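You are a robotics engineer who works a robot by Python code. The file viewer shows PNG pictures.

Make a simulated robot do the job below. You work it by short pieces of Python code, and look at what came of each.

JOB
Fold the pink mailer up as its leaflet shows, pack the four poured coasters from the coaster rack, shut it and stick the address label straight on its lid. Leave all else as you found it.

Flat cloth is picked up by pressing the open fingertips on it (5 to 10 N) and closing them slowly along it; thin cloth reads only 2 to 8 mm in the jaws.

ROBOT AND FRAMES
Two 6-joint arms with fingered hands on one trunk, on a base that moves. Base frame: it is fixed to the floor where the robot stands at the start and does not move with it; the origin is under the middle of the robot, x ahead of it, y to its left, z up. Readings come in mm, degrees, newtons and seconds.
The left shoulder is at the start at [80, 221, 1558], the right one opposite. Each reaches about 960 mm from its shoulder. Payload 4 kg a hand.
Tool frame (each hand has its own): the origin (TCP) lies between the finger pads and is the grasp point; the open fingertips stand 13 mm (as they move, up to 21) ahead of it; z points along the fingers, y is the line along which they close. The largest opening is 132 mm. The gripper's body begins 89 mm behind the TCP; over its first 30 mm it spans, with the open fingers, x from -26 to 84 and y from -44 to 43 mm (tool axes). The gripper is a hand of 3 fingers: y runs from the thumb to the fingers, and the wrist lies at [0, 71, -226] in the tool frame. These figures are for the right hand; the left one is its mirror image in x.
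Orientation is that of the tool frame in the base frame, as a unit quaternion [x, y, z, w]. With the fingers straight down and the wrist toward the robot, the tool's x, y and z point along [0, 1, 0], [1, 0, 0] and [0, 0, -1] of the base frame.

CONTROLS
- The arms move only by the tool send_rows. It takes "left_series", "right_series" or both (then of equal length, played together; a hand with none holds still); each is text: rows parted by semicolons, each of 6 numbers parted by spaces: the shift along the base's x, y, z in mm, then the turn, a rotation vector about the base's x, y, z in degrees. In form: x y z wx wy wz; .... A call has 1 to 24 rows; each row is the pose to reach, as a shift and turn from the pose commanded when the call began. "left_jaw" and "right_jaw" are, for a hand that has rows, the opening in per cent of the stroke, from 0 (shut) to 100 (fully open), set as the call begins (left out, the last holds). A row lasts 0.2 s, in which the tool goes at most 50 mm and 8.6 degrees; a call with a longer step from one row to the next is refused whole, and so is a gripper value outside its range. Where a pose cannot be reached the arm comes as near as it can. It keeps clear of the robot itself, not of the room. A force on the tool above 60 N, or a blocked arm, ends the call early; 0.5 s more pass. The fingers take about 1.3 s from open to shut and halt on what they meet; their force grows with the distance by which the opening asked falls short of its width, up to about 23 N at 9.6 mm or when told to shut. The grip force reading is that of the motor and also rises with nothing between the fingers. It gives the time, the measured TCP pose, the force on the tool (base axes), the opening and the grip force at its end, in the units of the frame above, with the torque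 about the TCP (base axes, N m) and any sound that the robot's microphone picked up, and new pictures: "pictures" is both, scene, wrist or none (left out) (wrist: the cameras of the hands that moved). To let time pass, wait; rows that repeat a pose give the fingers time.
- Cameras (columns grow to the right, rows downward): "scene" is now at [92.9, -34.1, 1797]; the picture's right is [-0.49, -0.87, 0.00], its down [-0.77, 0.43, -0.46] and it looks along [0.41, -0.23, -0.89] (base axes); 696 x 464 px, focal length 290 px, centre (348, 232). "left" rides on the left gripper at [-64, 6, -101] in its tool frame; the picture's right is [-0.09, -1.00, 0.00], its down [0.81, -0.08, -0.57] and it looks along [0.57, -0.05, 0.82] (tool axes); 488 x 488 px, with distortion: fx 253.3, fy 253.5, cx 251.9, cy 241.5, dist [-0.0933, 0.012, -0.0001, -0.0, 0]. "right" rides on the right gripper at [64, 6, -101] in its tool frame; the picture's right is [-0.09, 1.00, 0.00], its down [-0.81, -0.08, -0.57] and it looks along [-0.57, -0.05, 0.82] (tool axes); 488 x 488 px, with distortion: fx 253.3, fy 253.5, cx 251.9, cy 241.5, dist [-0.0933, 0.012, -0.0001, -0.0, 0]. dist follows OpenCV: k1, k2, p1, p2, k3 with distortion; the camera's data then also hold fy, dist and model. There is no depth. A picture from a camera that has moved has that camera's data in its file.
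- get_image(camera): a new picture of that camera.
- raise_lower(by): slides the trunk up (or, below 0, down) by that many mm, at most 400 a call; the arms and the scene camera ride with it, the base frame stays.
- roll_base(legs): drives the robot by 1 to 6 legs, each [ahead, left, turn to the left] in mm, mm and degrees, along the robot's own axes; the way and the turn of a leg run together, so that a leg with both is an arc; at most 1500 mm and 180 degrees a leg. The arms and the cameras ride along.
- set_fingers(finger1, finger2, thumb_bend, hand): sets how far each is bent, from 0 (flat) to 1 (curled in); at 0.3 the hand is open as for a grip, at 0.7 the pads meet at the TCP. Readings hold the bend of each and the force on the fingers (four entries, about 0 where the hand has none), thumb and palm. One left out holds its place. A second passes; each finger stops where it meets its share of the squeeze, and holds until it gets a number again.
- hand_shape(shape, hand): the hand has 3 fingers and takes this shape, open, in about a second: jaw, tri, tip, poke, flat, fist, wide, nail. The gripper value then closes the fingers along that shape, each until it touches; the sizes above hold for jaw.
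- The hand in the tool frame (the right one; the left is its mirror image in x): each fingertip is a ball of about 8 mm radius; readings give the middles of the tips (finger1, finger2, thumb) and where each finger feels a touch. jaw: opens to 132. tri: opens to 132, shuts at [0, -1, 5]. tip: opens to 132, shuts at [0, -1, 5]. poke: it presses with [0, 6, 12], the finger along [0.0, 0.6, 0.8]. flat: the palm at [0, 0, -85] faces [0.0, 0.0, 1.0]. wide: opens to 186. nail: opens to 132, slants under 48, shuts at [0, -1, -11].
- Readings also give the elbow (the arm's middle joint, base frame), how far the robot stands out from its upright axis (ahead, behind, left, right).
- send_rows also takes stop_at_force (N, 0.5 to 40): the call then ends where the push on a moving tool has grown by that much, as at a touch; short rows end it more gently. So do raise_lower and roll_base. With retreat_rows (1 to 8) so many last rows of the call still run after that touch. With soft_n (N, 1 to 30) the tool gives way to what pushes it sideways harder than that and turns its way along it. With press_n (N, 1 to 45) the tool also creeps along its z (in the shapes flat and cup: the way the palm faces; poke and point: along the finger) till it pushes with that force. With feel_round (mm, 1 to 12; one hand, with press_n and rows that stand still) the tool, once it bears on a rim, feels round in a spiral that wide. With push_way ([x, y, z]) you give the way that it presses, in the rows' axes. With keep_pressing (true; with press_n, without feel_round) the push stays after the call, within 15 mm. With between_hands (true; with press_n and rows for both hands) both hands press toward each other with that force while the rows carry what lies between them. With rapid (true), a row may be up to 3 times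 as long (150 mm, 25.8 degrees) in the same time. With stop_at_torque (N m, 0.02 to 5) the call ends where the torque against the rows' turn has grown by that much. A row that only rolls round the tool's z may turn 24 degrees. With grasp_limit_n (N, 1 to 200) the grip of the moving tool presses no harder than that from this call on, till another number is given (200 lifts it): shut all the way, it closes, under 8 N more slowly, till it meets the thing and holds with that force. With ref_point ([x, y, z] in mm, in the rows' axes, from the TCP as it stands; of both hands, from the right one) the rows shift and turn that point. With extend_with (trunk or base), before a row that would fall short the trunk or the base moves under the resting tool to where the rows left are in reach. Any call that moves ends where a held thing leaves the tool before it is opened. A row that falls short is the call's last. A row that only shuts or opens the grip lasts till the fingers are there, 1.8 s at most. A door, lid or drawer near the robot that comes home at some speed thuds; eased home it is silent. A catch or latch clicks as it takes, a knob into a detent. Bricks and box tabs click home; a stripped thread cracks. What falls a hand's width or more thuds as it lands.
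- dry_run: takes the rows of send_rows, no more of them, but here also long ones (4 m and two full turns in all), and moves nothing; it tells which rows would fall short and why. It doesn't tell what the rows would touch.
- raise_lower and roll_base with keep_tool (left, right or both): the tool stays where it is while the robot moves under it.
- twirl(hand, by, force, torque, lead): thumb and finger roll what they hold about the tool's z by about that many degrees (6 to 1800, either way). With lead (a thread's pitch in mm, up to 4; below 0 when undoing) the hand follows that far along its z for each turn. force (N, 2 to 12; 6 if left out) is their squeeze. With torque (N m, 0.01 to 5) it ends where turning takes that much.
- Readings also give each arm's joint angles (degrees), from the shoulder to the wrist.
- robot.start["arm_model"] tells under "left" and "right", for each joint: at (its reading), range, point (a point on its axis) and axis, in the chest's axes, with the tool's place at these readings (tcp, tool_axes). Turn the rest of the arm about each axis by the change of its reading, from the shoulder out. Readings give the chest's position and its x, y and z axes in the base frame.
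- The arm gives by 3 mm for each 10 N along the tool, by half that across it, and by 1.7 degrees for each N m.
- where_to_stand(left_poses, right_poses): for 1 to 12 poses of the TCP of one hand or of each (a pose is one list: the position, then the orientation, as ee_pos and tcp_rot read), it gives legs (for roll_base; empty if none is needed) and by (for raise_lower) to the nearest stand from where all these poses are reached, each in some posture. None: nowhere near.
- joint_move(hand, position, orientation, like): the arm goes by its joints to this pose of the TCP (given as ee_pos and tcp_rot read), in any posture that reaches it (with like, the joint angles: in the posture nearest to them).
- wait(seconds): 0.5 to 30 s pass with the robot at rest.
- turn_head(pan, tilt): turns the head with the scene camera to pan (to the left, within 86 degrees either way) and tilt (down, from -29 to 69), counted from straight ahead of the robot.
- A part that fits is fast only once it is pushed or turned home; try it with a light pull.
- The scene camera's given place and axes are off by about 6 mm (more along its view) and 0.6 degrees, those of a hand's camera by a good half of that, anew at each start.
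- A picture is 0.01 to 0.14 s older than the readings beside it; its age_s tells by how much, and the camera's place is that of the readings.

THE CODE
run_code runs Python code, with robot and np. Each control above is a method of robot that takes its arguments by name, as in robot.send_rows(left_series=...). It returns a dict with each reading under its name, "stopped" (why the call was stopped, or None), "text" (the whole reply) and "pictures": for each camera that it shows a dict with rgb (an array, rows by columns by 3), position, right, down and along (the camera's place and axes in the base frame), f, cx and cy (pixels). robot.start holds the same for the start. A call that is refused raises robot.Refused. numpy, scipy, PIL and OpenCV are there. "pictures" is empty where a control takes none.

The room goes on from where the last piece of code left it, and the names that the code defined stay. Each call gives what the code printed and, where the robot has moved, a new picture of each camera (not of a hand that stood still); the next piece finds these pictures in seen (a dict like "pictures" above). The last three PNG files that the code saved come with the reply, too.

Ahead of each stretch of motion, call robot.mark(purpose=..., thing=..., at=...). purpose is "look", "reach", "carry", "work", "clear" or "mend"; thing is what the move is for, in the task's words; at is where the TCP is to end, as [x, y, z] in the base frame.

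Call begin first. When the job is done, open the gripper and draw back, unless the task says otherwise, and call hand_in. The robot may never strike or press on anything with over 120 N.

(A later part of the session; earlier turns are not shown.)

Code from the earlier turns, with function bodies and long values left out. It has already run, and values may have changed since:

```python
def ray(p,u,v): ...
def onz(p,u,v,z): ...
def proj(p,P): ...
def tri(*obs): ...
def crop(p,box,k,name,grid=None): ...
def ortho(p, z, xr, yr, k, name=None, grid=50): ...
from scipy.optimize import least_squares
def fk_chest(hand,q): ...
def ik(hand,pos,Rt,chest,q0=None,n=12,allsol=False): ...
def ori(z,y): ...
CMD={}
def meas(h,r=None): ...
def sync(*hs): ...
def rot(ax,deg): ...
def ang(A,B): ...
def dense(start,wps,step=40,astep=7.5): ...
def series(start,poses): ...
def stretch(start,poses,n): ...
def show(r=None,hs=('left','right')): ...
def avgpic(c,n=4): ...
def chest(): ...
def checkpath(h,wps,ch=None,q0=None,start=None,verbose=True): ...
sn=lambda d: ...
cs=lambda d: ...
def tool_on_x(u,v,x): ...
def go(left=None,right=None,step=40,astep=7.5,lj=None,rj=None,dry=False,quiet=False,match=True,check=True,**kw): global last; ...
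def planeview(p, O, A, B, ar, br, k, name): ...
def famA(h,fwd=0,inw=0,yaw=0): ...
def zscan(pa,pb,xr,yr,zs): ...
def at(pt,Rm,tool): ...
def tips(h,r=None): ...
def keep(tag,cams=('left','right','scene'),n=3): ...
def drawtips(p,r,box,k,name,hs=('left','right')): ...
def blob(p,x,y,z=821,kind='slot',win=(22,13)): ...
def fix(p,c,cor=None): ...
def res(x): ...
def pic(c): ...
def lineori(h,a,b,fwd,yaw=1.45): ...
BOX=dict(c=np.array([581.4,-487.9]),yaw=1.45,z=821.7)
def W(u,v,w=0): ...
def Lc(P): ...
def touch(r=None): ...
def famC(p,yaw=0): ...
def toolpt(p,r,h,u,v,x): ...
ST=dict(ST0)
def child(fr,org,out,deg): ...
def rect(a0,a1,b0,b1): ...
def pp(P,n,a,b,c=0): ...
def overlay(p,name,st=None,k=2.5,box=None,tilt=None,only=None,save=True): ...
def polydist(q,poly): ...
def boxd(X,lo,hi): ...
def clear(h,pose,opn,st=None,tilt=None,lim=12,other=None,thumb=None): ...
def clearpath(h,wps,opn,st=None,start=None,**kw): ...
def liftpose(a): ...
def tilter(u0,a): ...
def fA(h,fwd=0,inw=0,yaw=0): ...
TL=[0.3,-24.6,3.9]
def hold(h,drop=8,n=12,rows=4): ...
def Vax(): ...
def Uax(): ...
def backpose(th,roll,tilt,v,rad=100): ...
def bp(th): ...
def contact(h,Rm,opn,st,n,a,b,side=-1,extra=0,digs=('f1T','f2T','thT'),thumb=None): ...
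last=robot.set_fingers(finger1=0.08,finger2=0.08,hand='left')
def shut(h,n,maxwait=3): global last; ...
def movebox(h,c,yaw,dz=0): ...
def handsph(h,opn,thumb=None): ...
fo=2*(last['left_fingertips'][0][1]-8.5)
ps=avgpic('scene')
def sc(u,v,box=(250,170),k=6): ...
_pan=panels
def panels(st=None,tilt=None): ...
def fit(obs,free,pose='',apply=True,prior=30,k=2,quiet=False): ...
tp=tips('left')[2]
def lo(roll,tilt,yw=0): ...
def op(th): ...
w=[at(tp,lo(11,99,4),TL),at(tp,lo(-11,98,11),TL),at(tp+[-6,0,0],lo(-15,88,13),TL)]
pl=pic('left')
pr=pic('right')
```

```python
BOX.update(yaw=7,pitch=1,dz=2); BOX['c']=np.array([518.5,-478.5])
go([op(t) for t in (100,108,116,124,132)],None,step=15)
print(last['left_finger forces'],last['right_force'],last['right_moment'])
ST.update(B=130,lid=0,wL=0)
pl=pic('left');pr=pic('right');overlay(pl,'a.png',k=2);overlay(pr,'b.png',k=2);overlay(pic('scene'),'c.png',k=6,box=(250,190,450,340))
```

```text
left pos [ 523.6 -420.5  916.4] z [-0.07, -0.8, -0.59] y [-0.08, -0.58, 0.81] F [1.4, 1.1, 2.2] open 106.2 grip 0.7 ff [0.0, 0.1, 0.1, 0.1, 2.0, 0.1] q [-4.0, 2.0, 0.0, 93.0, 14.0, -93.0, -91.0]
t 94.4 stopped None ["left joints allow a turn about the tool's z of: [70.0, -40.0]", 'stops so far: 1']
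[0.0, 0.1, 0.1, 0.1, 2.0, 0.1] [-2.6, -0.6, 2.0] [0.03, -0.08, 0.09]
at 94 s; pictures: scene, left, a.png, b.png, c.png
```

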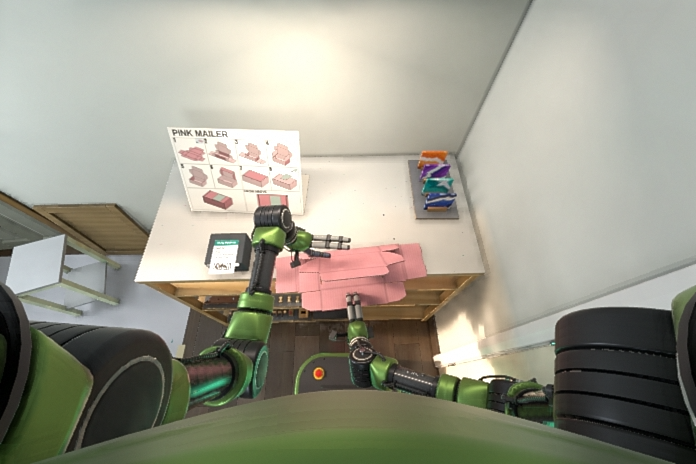

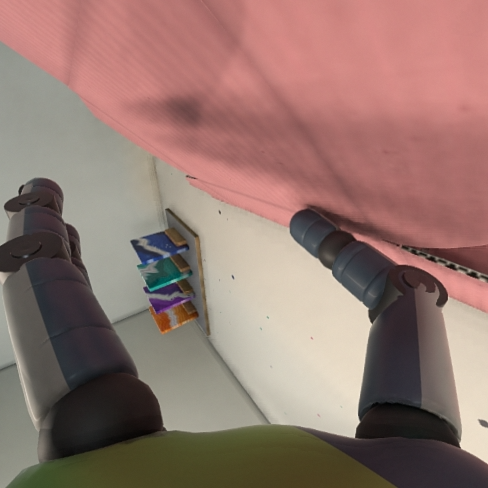

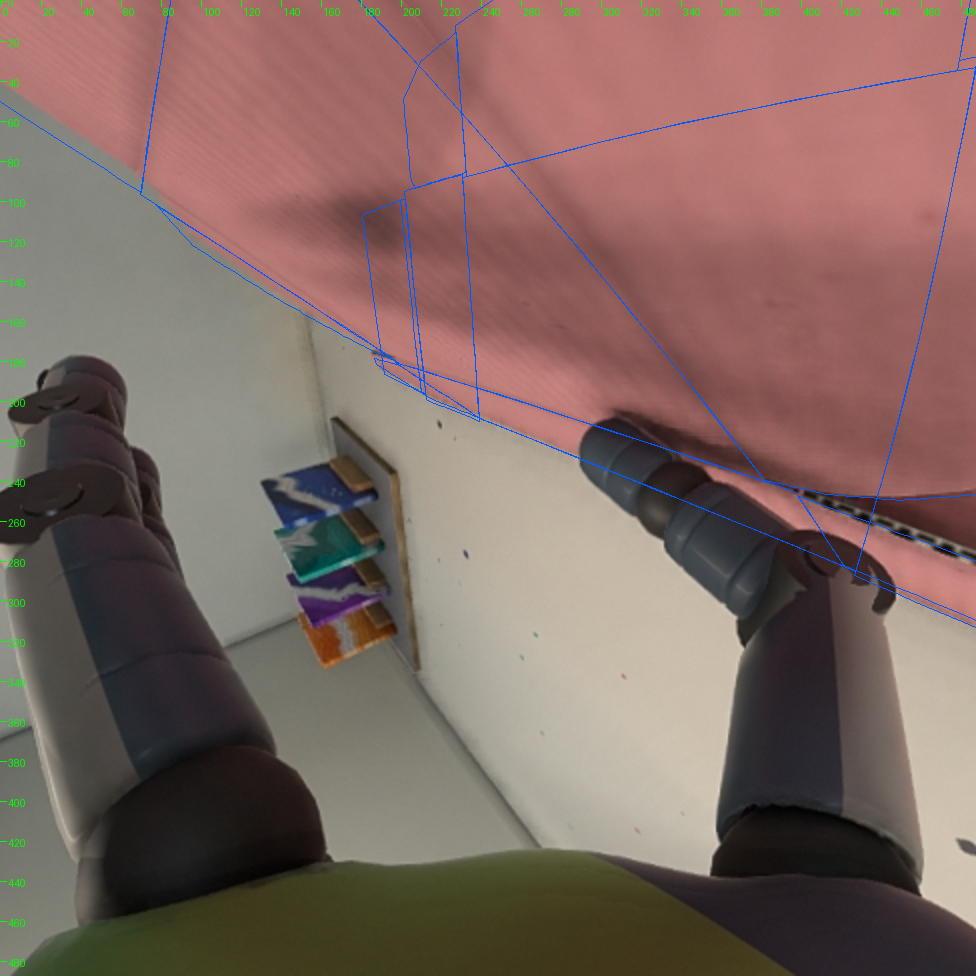

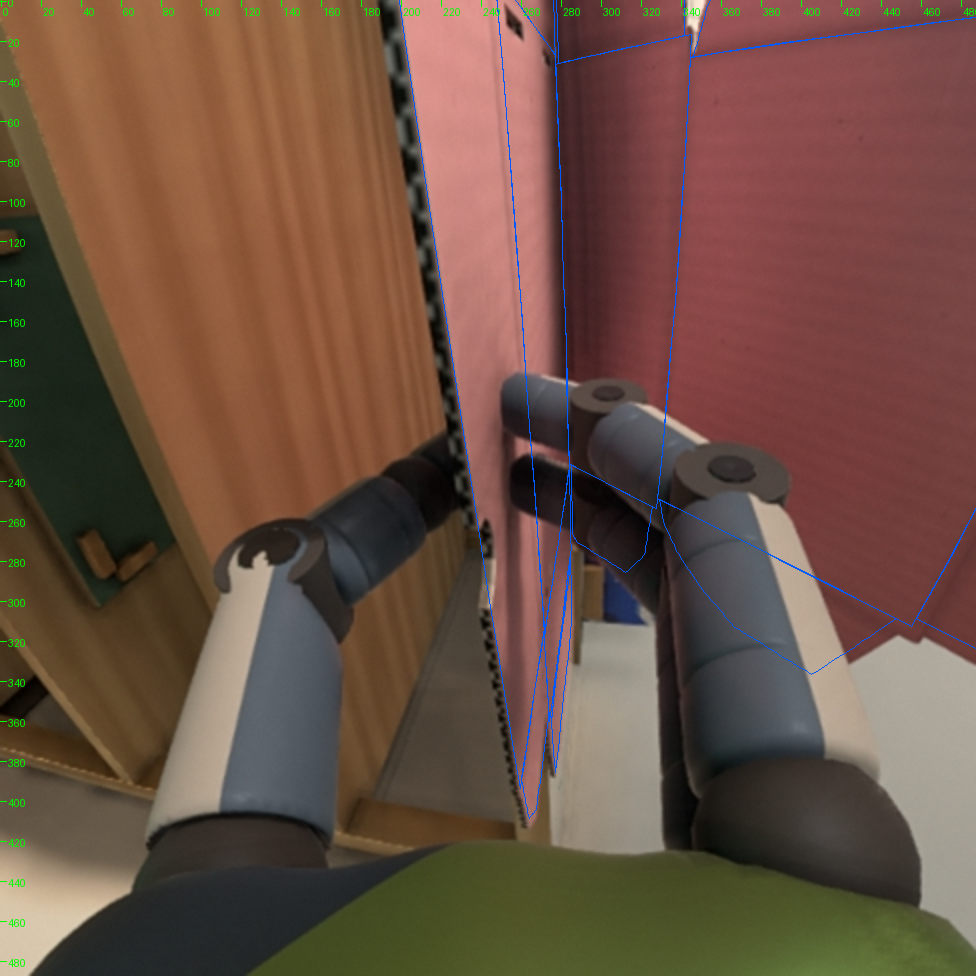

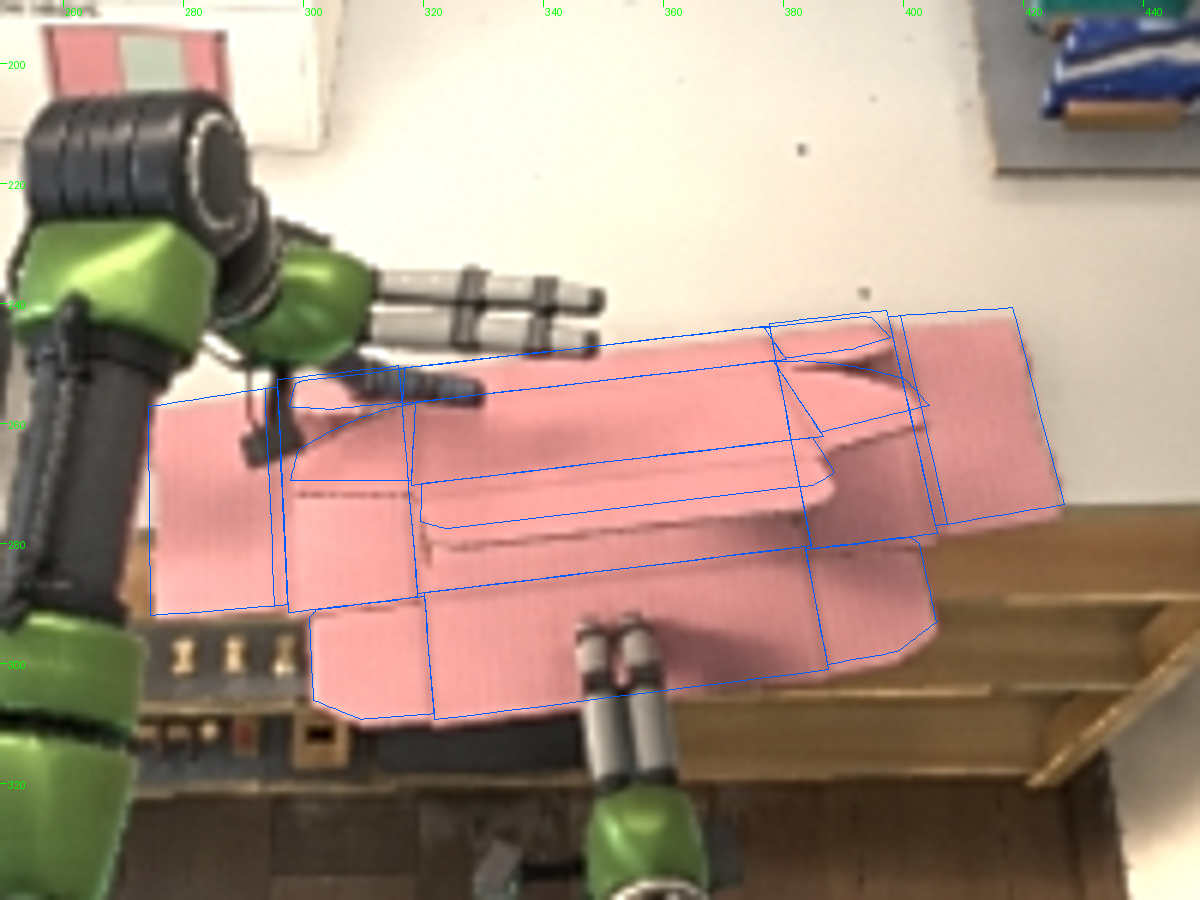

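```python
BOX.update(pitch=0,dz=0); BOX['c']=np.array([517.5,-478.5])
go([op(t) for t in (140,147,154)],None,step=15)
print(last['left_finger forces'],last['right_force'],last['right_moment'])
for i in range(2):
    last=robot.wait(seconds=1.5); print(last['clock'],last['left_finger forces'],last['left_force'],last['right_force'])
ST.update(B=154,lid=2,wL=0)
pl=pic('left');pr=pic('right');overlay(pl,'a.png',k=2);overlay(pr,'b.png',k=2)
```

```text
left pos [ 515.4 -433.7  890.1] z [0.1, -0.71, -0.7] y [-0.07, -0.71, 0.7] F [6.8, 6.2, 13.2] open 98.7 grip 7.5 ff [0.1, 0.0, 0.0, 0.1, 15.0, 0.0] q [-12.0, -4.0, 0.0, 97.0, 3.0, -85.0, -77.0]
t 95.9 stopped None ["left joints allow a turn about the tool's z of: [80.0, -70.0]", 'stops so far: 1']
[0.1, 0.0, 0.0, 0.1, 15.0, 0.0] [-2.8, -3.1, 1.5] [0.02, -0.07, 0.06]
97.5 [0.0, 0.0, 0.0, 0.0, 9.7, 0.0] [1.7, 4.3, 10.3] [-2.2, -2.0, 2.2]
99.1 [0.1, 0.0, 0.1, 0.0, 8.1, 0.1] [1.3, 2.4, 8.5] [-2.5, -1.9, 1.4]
at 99 s; pictures: scene, left, a.png, b.png
```

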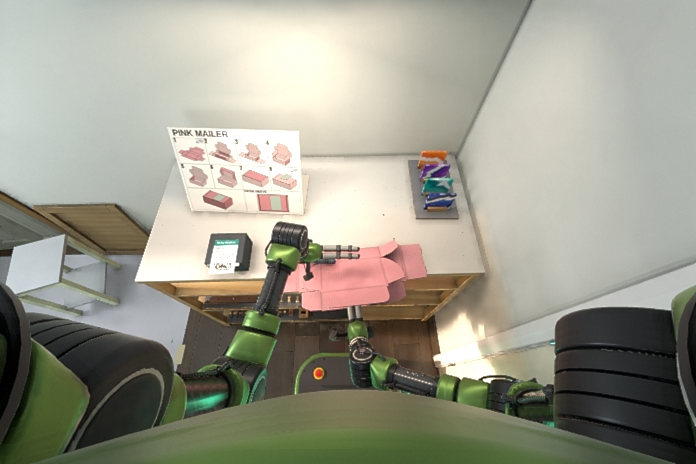

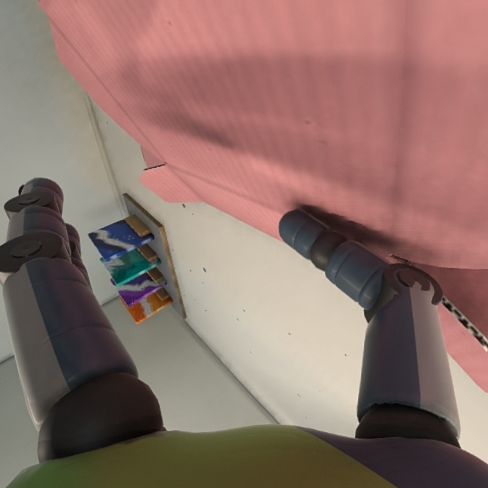

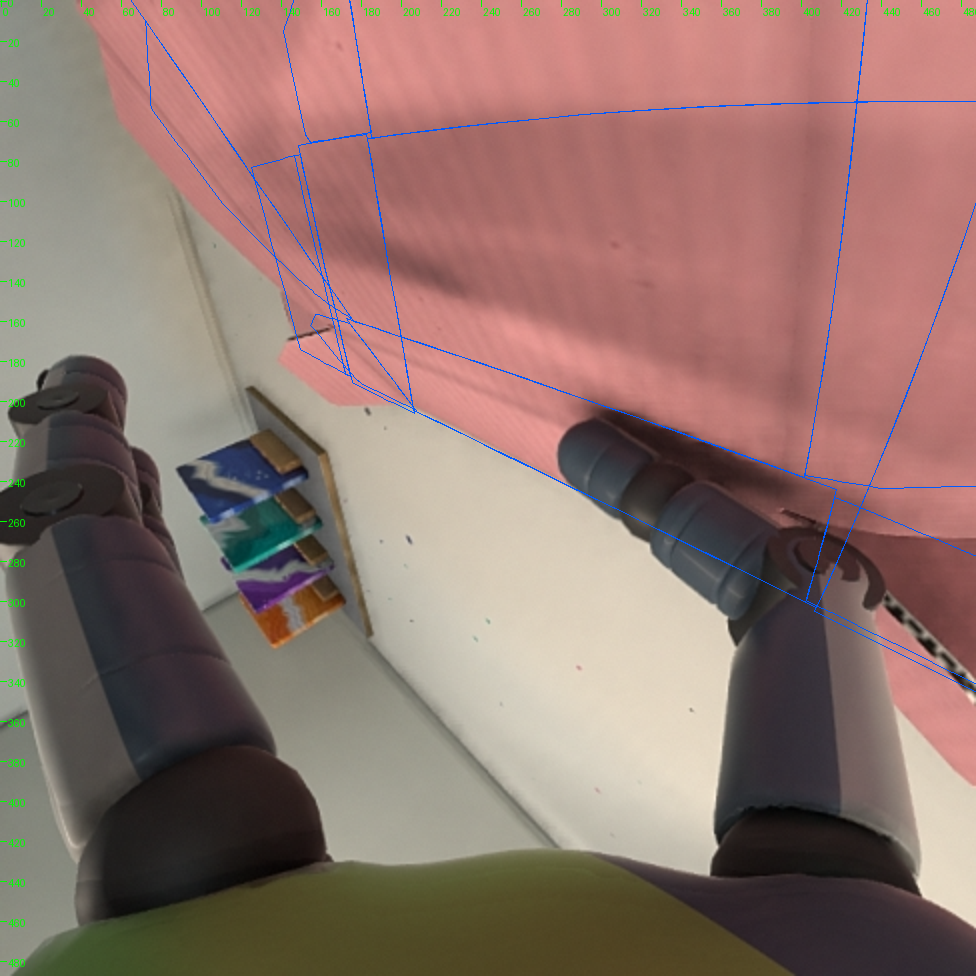

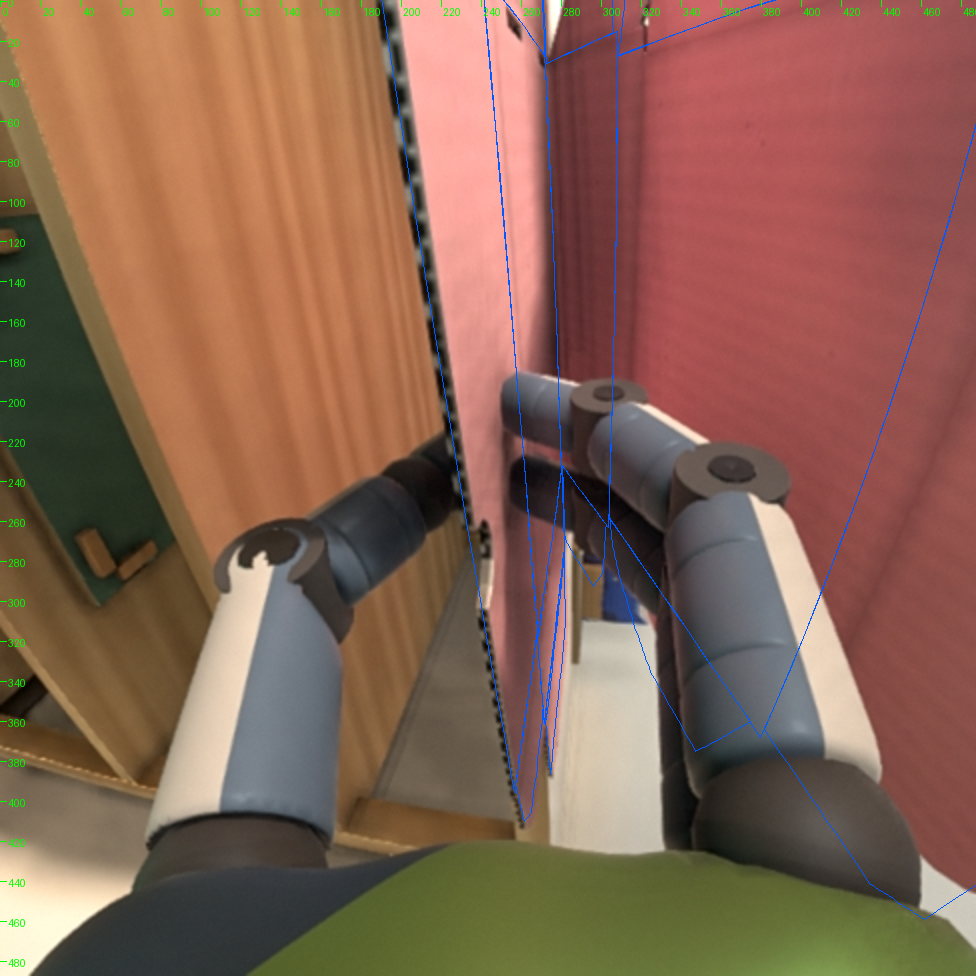

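```python
def op2(th): return op(max(th,90)) if th>=90 else at(pp(panels(dict(B=th,lid=0)),'B',100,92,-11),lo(-17,85,13),TL)
go([op2(t) for t in (140,128,116,104,96)],None,step=20)
print(last['left_finger forces'],last['right_force'],last['right_moment'])
ST.update(B=96,lid=2,wL=0)
pl=pic('left');pr=pic('right');ps=pic('scene');overlay(pl,'a.png',k=2);overlay(pr,'b.png',k=2);overlay(ps,'c.png',k=6,box=(250,170,450,320))
```

```text
left pos [ 581.  -381.1  945.4] z [-0.19, -0.97, -0.16] y [0.23, -0.2, 0.95] F [-0.5, 0.0, -0.7] open 107.1 grip 0.4 ff [0.1, 0.1, 0.0, 0.1, 0.3, 0.0] q [9.0, 22.0, 0.0, 56.0, 35.0, -102.0, -102.0]
t 101.5 stopped None ["left joints allow a turn about the tool's z of: [70.0, -40.0]", 'stops so far: 1']
[0.1, 0.1, 0.0, 0.1, 0.3, 0.0] [0.6, 0.0, 0.9] [0.02, -0.06, 0.04]
at 101 s; pictures: scene, left, a.png, b.png, c.png
```

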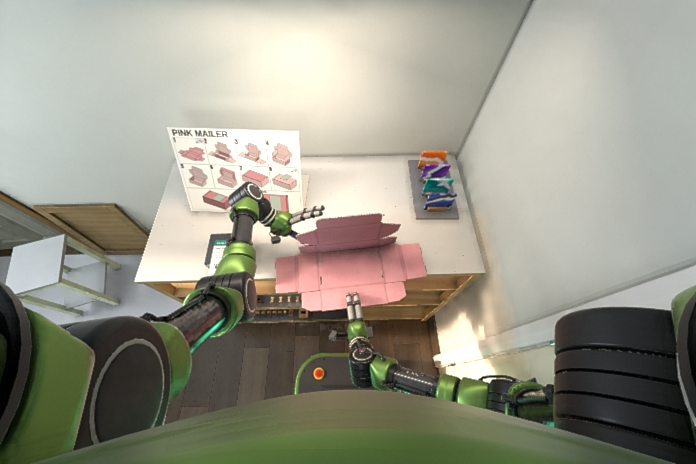

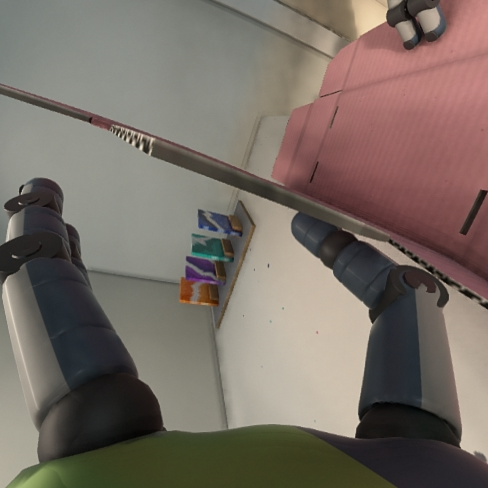

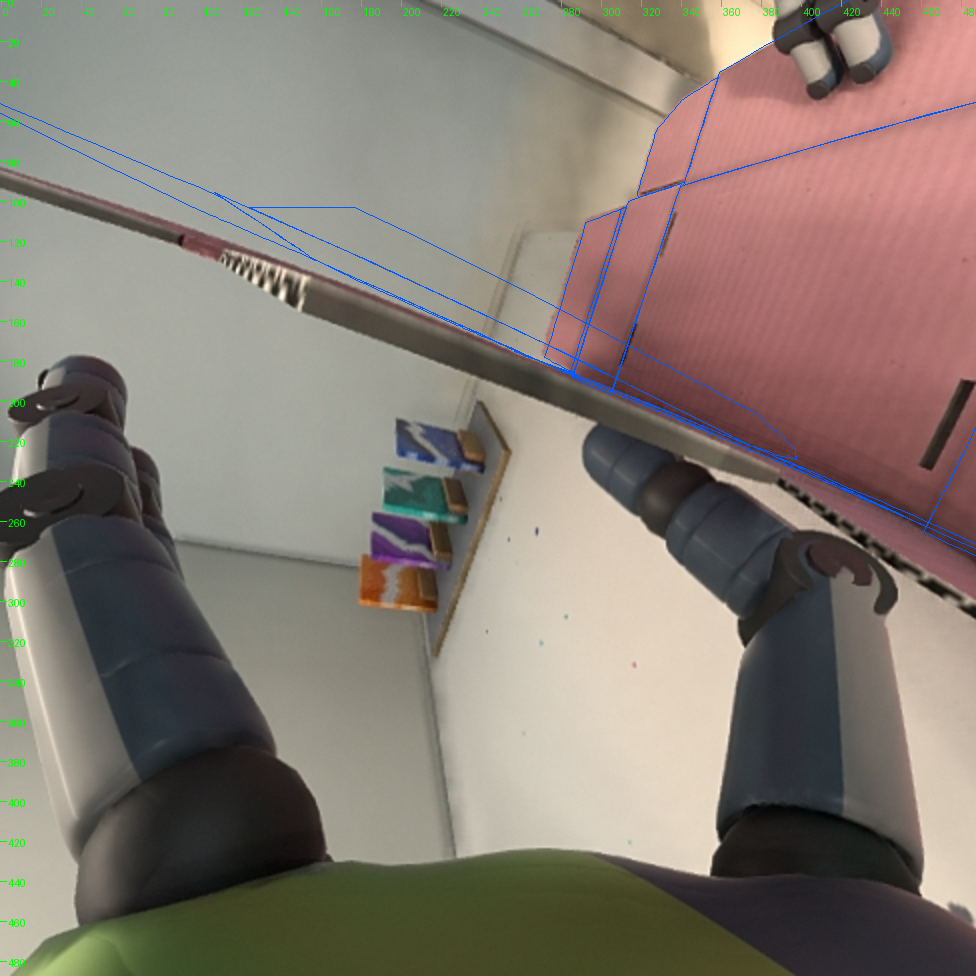

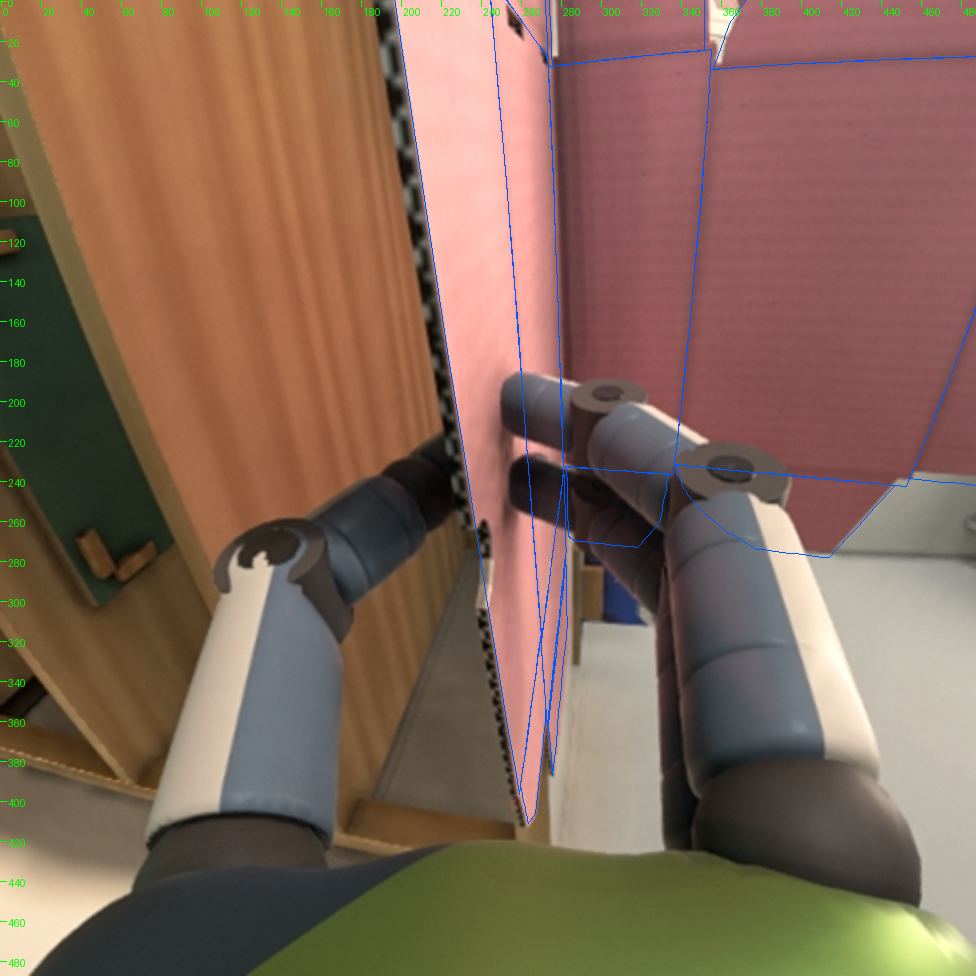

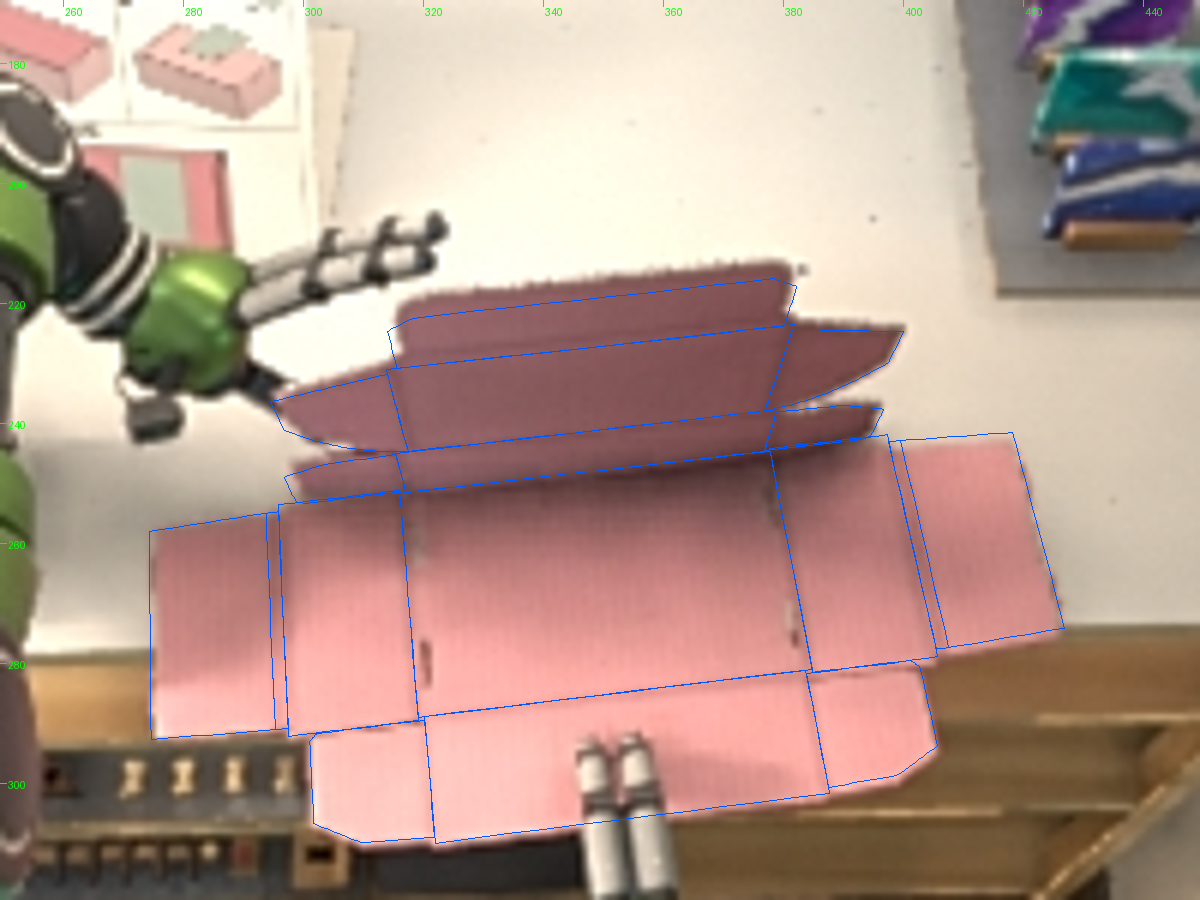

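```python
ST.update(B=88,lid=0,wL=0)
p0,R0=CMD['left']
wl=[(p0+Uax()*16+Vax()*30,None),(p0+Uax()*16+Vax()*100+[0,0,5],lo(-8,75,6))]
clearpath('left',wl,fo,thumb=32.6);checkpath('left',wl)
robot.mark(purpose='clear',thing='pink mailer lid',at=list(wl[-1][0]))
go(wl,None)
tg=movebox('right',[523.5,-490.5],1.3)
robot.mark(purpose='mend',thing='pink mailer (set it straight again)',at=list(tg[0]))
BOX['c']=np.array([523.5,-490.5]);BOX['yaw']=1.3
go([(W(20,195,130),lo(0,50))],[tg+(3,)],lj=2)
pl=pic('left');pr=pic('right');ps=pic('scene');overlay(pl,'a.png',k=2);overlay(pr,'b.png',k=2);overlay(ps,'c.png',k=6,box=(250,170,450,320))
```

```text
left clear {'lid': (-10, 'thT', 0), 'tuck': (2, 'f1T', 0), 'wL': (-9, 'thT', 0)} of 12
left worst 0.0 end q [  20.   18.    0.   66.   31. -102. -105.] min [  11.   18.    0.   49.   31. -102. -106.] max [  20.   26.    0.   66.   33. -101. -105.]
left pos [ 584.4 -278.9  949.9] z [-0.02, -0.97, -0.26] y [0.14, -0.26, 0.96] F [0.5, -0.6, 1.0] open 107.1 grip 0.1 ff [0.0, 0.0, 0.0, 0.1, 0.0, 0.0] q [21.0, 18.0, 0.0, 66.0, 31.0, -102.0, -105.0]
t 102.6 stopped None ["left joints allow a turn about the tool's z of: [70.0, -20.0]", 'stops so far: 1']
left pos [ 539.3 -292.7  951.9] z [0.02, -0.77, -0.64] y [0.02, -0.64, 0.77] F [0.5, 0.1, 0.4] open 49.6 grip 0.1 ff [0.0, 0.0, 0.0, 0.0, 0.0, 0.0] q [12.0, 3.0, 0.0, 98.0, 10.0, -103.0, -99.0]
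right pos [ 418.8 -483.9  820.9] z [0.99, 0.04, -0.17] y [0.17, 0.01, 0.99] F [-1.1, 0.9, 2.0] open 0.1 grip 20.1 ff [10.6, 10.6, 0.0, 0.1, 19.3, 0.0] q [-72.0, -17.0, 0.0, 78.0, -47.0, -56.0, 95.0]
t 104.1 stopped None ["left joints allow a turn about the tool's z of: [70.0, -20.0]", "right joints allow a turn about the tool's z of: [40.0, -120.0]", 'stops so far: 1']
at 105 s; pictures: scene, right, left, a.png, b.png, c.png
```

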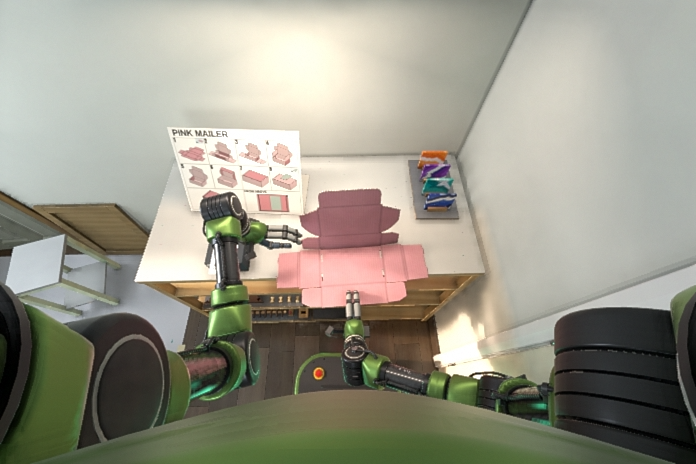

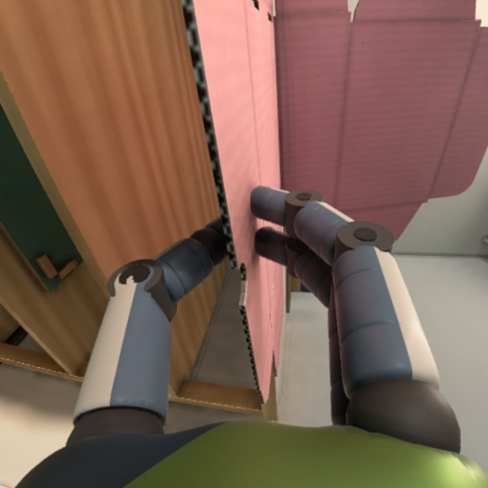

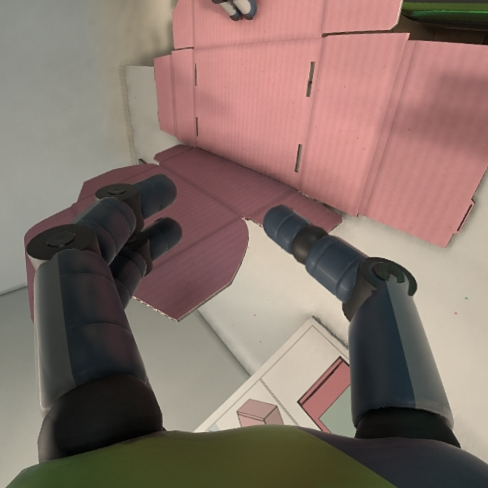

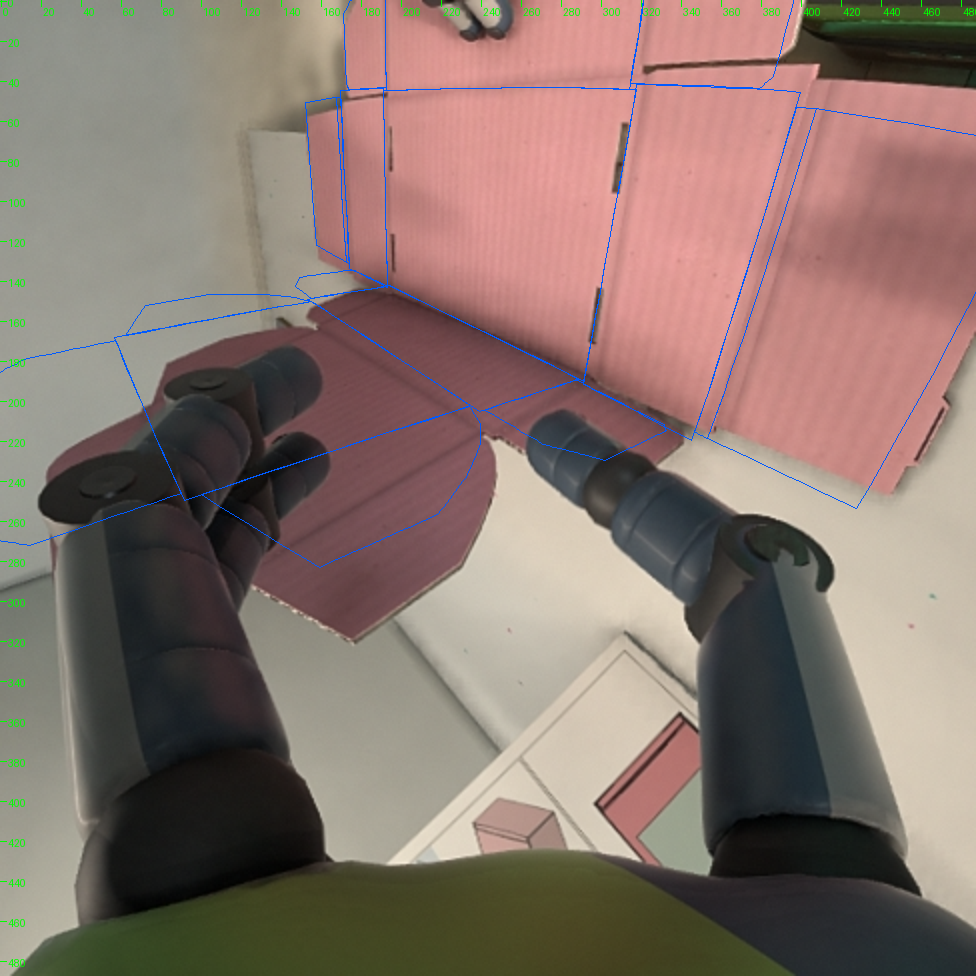

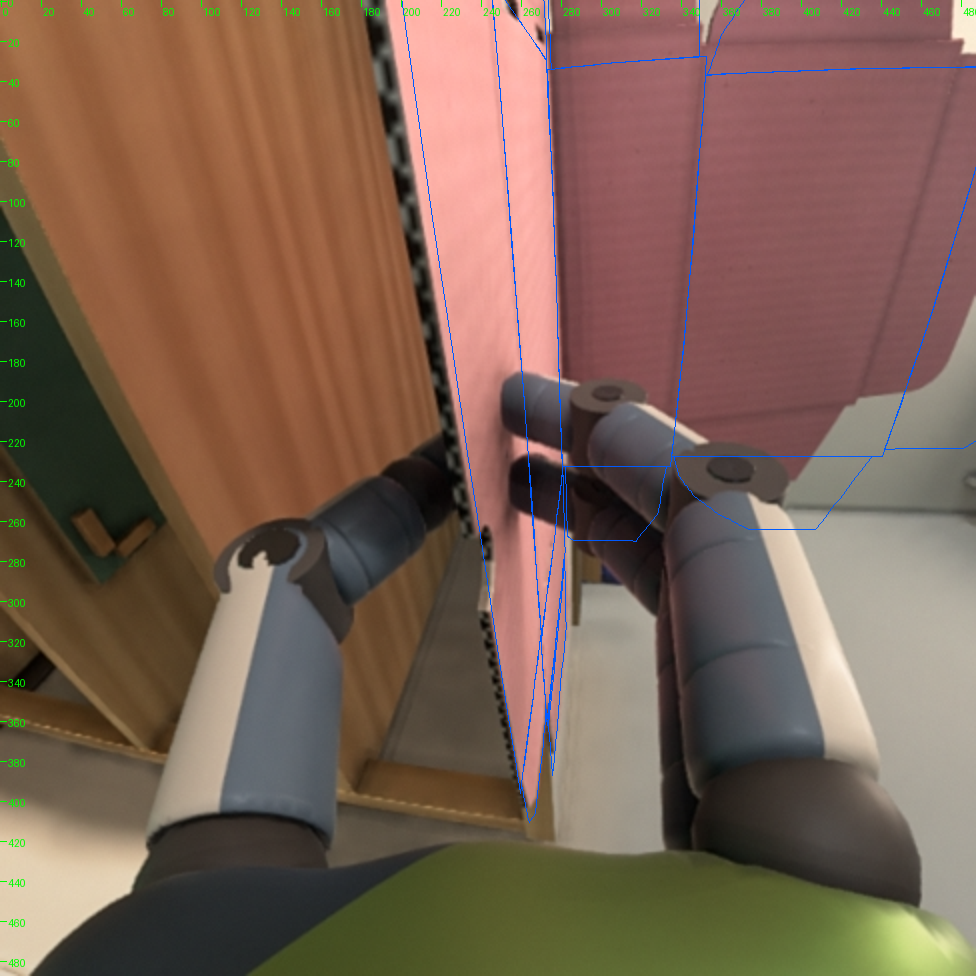

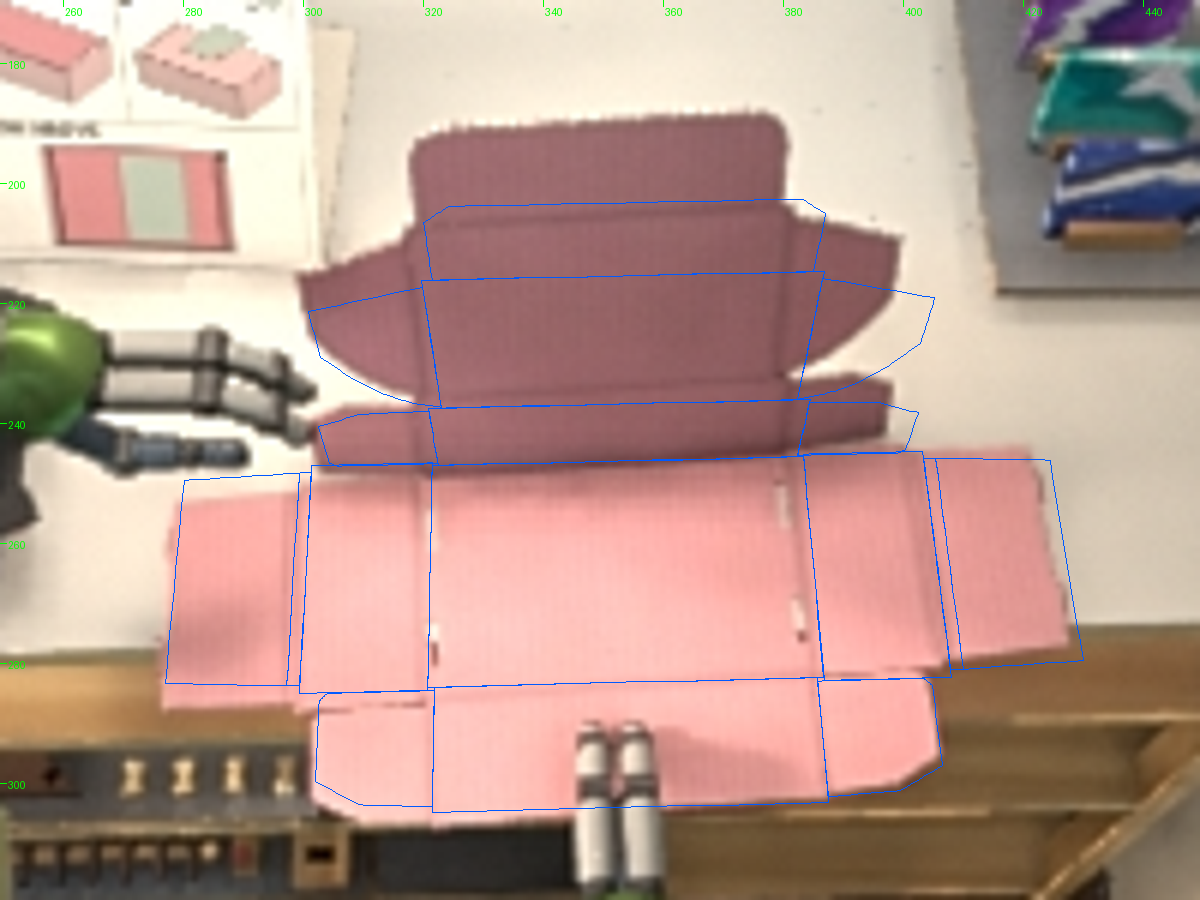

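```python
fit([(pl,'base',-49,102,624,123),(pl,'base',-22,102,615,193),(pl,'base',20,102,599,288),(pl,'base',47,102,593,343),(pl,'base',-49,-102,390,127),(pl,'base',-22,-102,391,171),(pl,'base',20,-102,392,234),(pl,'base',47,-102,393,271),
(pl,'wL',58,101,356,637),(pl,'wL',58,57,462,562),(pl,'lid',0,97,484,435),(pl,'iL',66,60.5,892,492),(pl,'oL',69.5,-68,818,64),(pl,'B',68,-104,318,325),(pr,'lid',127,-97,858,402),(pr,'lid',127,97,962,42),(pr,'lid',0,97,708,40)],['B','lid','wL'],pose='x y yaw dz')
pl=pic('left');overlay(pl,'a.png',k=2);overlay(ps,'c.png',k=6,box=(250,170,450,320))
```

```text
{'B': 77.5, 'lid': -0.7, 'wL': 1.3} {'c': [523.9, -483.4], 'yaw': 4.2, 'z': 821.7, 'pitch': 0, 'roll': -0.0, 'dz': 1.8} res [0.9 0.9 1.9 1.2 1.1 0.5 0.5 0.9 2.8 1.5 2.4 3.9 0.7 1.6 2.3 0.3 4.3]
at 107 s; pictures: a.png, c.png
```

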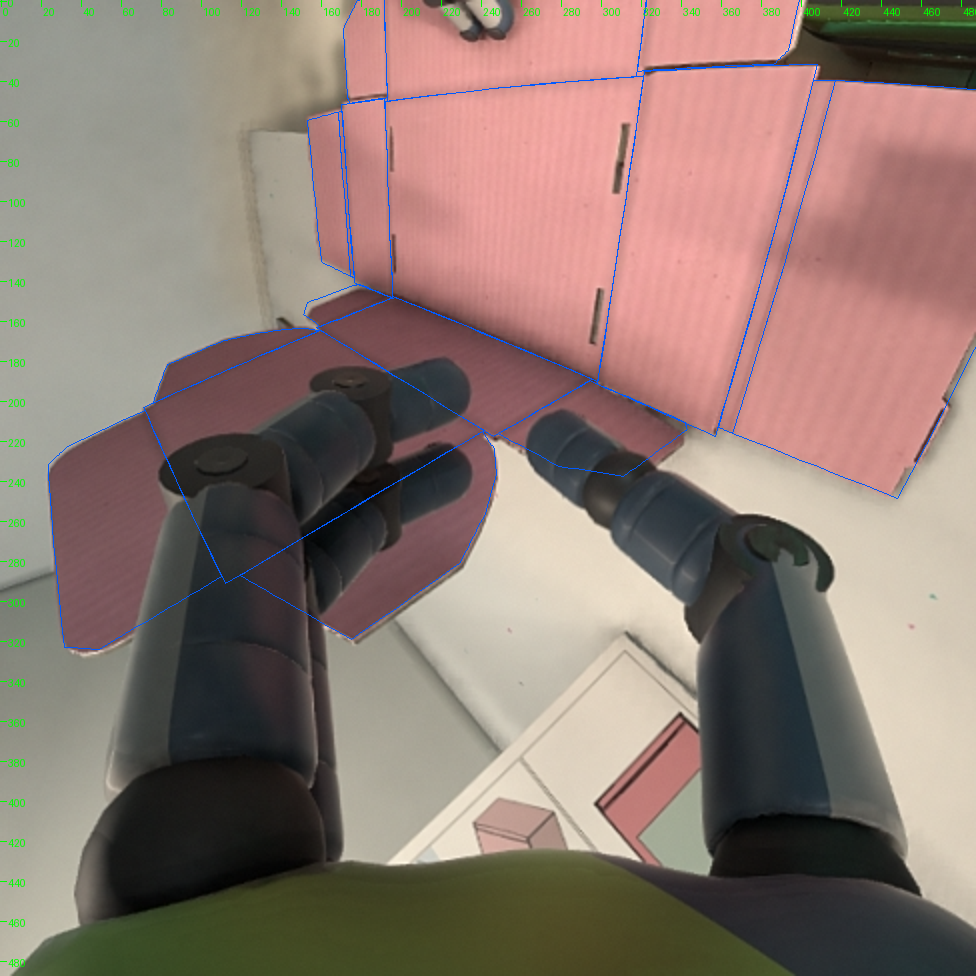

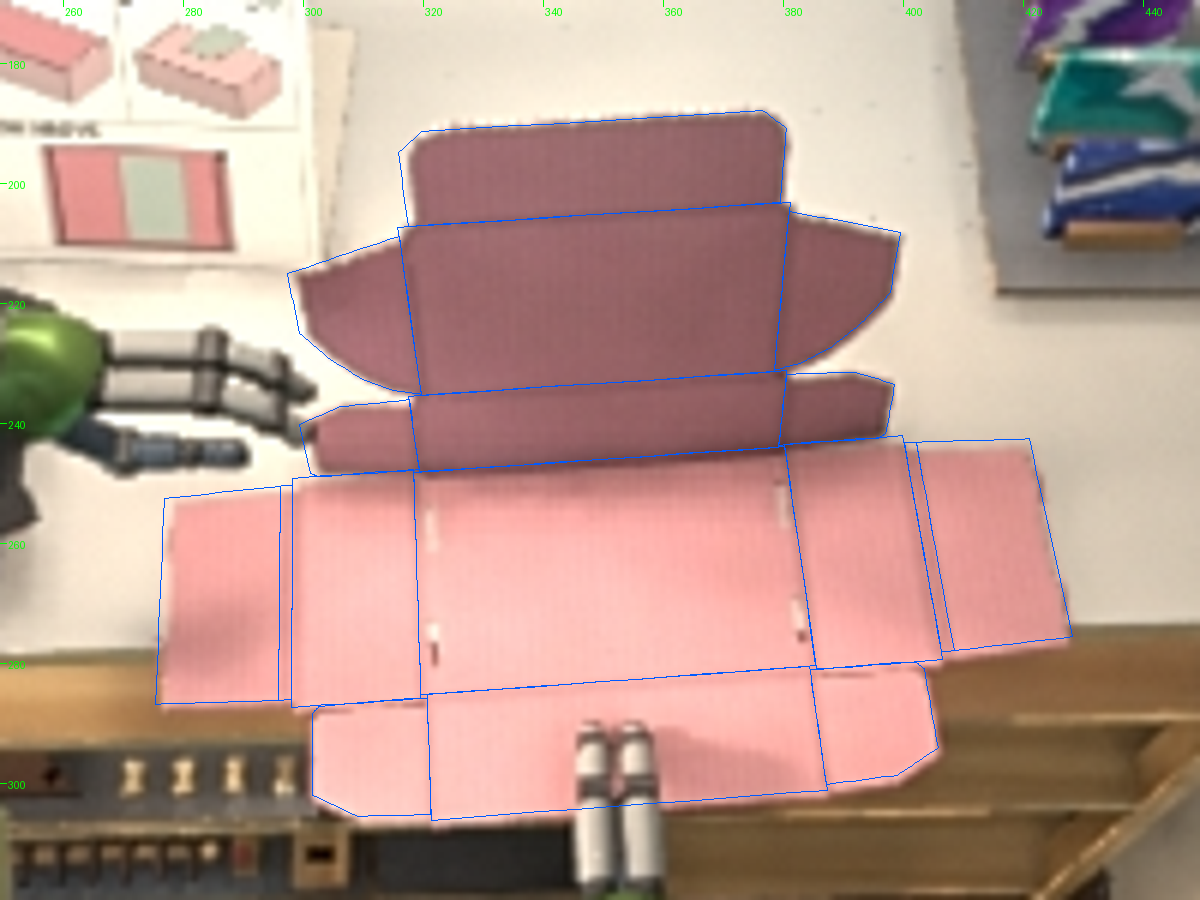

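```python
BOX.update(z=822.5,dz=0); ST.update(B=77.5,lid=0,wL=0)
pin0=CMD['right']
tg=(pin0[0]-2*Uax(),rot([0,0,1],-5)@pin0[1])
go(None,[tg],astep=1.7)
pl=pic('left');overlay(pl,'a.png',k=2)
TT=np.array([0,-24.8,3.9])
def fp(th,v=-42):
    pit=np.interp(th,[0,30,70,110,140],[12,26,40,46,48]);rad=np.interp(th,[0,60,140],[46,52,54])
    return at(pp(panels(dict(F=th)),'F',rad,v,-11.5),famC(pit,10),TT)
for u,v,tilt,roll in [(8,55,15,0),(12,60,15,0),(10,60,22,-5),(12,65,25,-8),(14,60,10,0)]:
    Rm=lo(roll,tilt);ph=contact('left',Rm,2,{},'base',u,v,side=1);res_={}
    for th in range(0,141,10):
        for n,c in list(clear('left',ph,2,dict(F=th),other=(fp(th),32),lim=14).items()):
            if n not in('base','table') and (n not in res_ or c[0]<res_[n][0]): res_[n]=c+(th,)
    print(u,v,tilt,roll,res_,ik('left',*ph,chest(),q0=last['left_joint angles']))
for th in (0,20,40,70,100,120,140): print(th,clear('right',fp(th),32,dict(F=th),lim=12))
checkpath('right',[fp(t) for t in range(0,141,10)])
```

```text
right pos [ 415.6 -484.2  821.6] z [0.98, -0.05, -0.17] y [0.17, -0.01, 0.99] F [0.5, 0.3, 1.5] open 0.1 grip 20.1 ff [10.9, 10.1, 0.1, 0.0, 19.3, 0.0] q [-74.0, -14.0, 0.0, 77.0, -46.0, -61.0, 99.0]
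t 108.1 stopped None ["right joints allow a turn about the tool's z of: [50.0, -110.0]", 'stops so far: 1']
8 55 15 0 {'F': (-1, 'f11', 140), 'eFL': (14, 'th1', 140)} (np.float64(3.080369611846447e-13), array([-26.5,   8.8,   0. ,  77.8, -21.6, -99.5, -60.5]))
12 60 15 0 {'F': (3, 'f11', 140)} (np.float64(2.0716352181930865e-13), array([-25.7,   9. ,   0. ,  77.6, -21.8, -99.2, -61.3]))
10 60 22 -5 {'F': (5, 'f12', 140)} (np.float64(7.363999419707262e-13), array([-21.1,   9.6,   0. ,  76.8, -14.3, -98.5, -66.2]))
12 65 25 -8 {'tuck': (14, 'wrist', 0), 'F': (9, 'f12', 140)} (np.float64(4.2365095470491256e-13), array([-18.2,  10.7,   0. ,  74.9, -11. , -98.7, -69.1]))
14 60 10 0 {'F': (5, 'f11', 140)} (np.float64(3.2885577907829325e-13), array([ -27.9,   11.2,    0. ,   74.4,  -25.6, -101.6,  -59.6]))
0 {'F': (0, 'thT')}
20 {'F': (0, 'thT')}
40 {'F': (0, 'thT')}
70 {'F': (0, 'thT')}
100 {'F': (0, 'thT')}
120 {'F': (0, 'thT')}
140 {'F': (0, 'thT')}
right worst 0.0 end q [-28. -11.   0. 104.  -0. -91.  13.] min [-70. -31.   0.  82. -46. -91.  13.] max [-28. -11.   0. 112.  -0. -38.  92.]
at 108 s; pictures: scene, right, left, a.png
```

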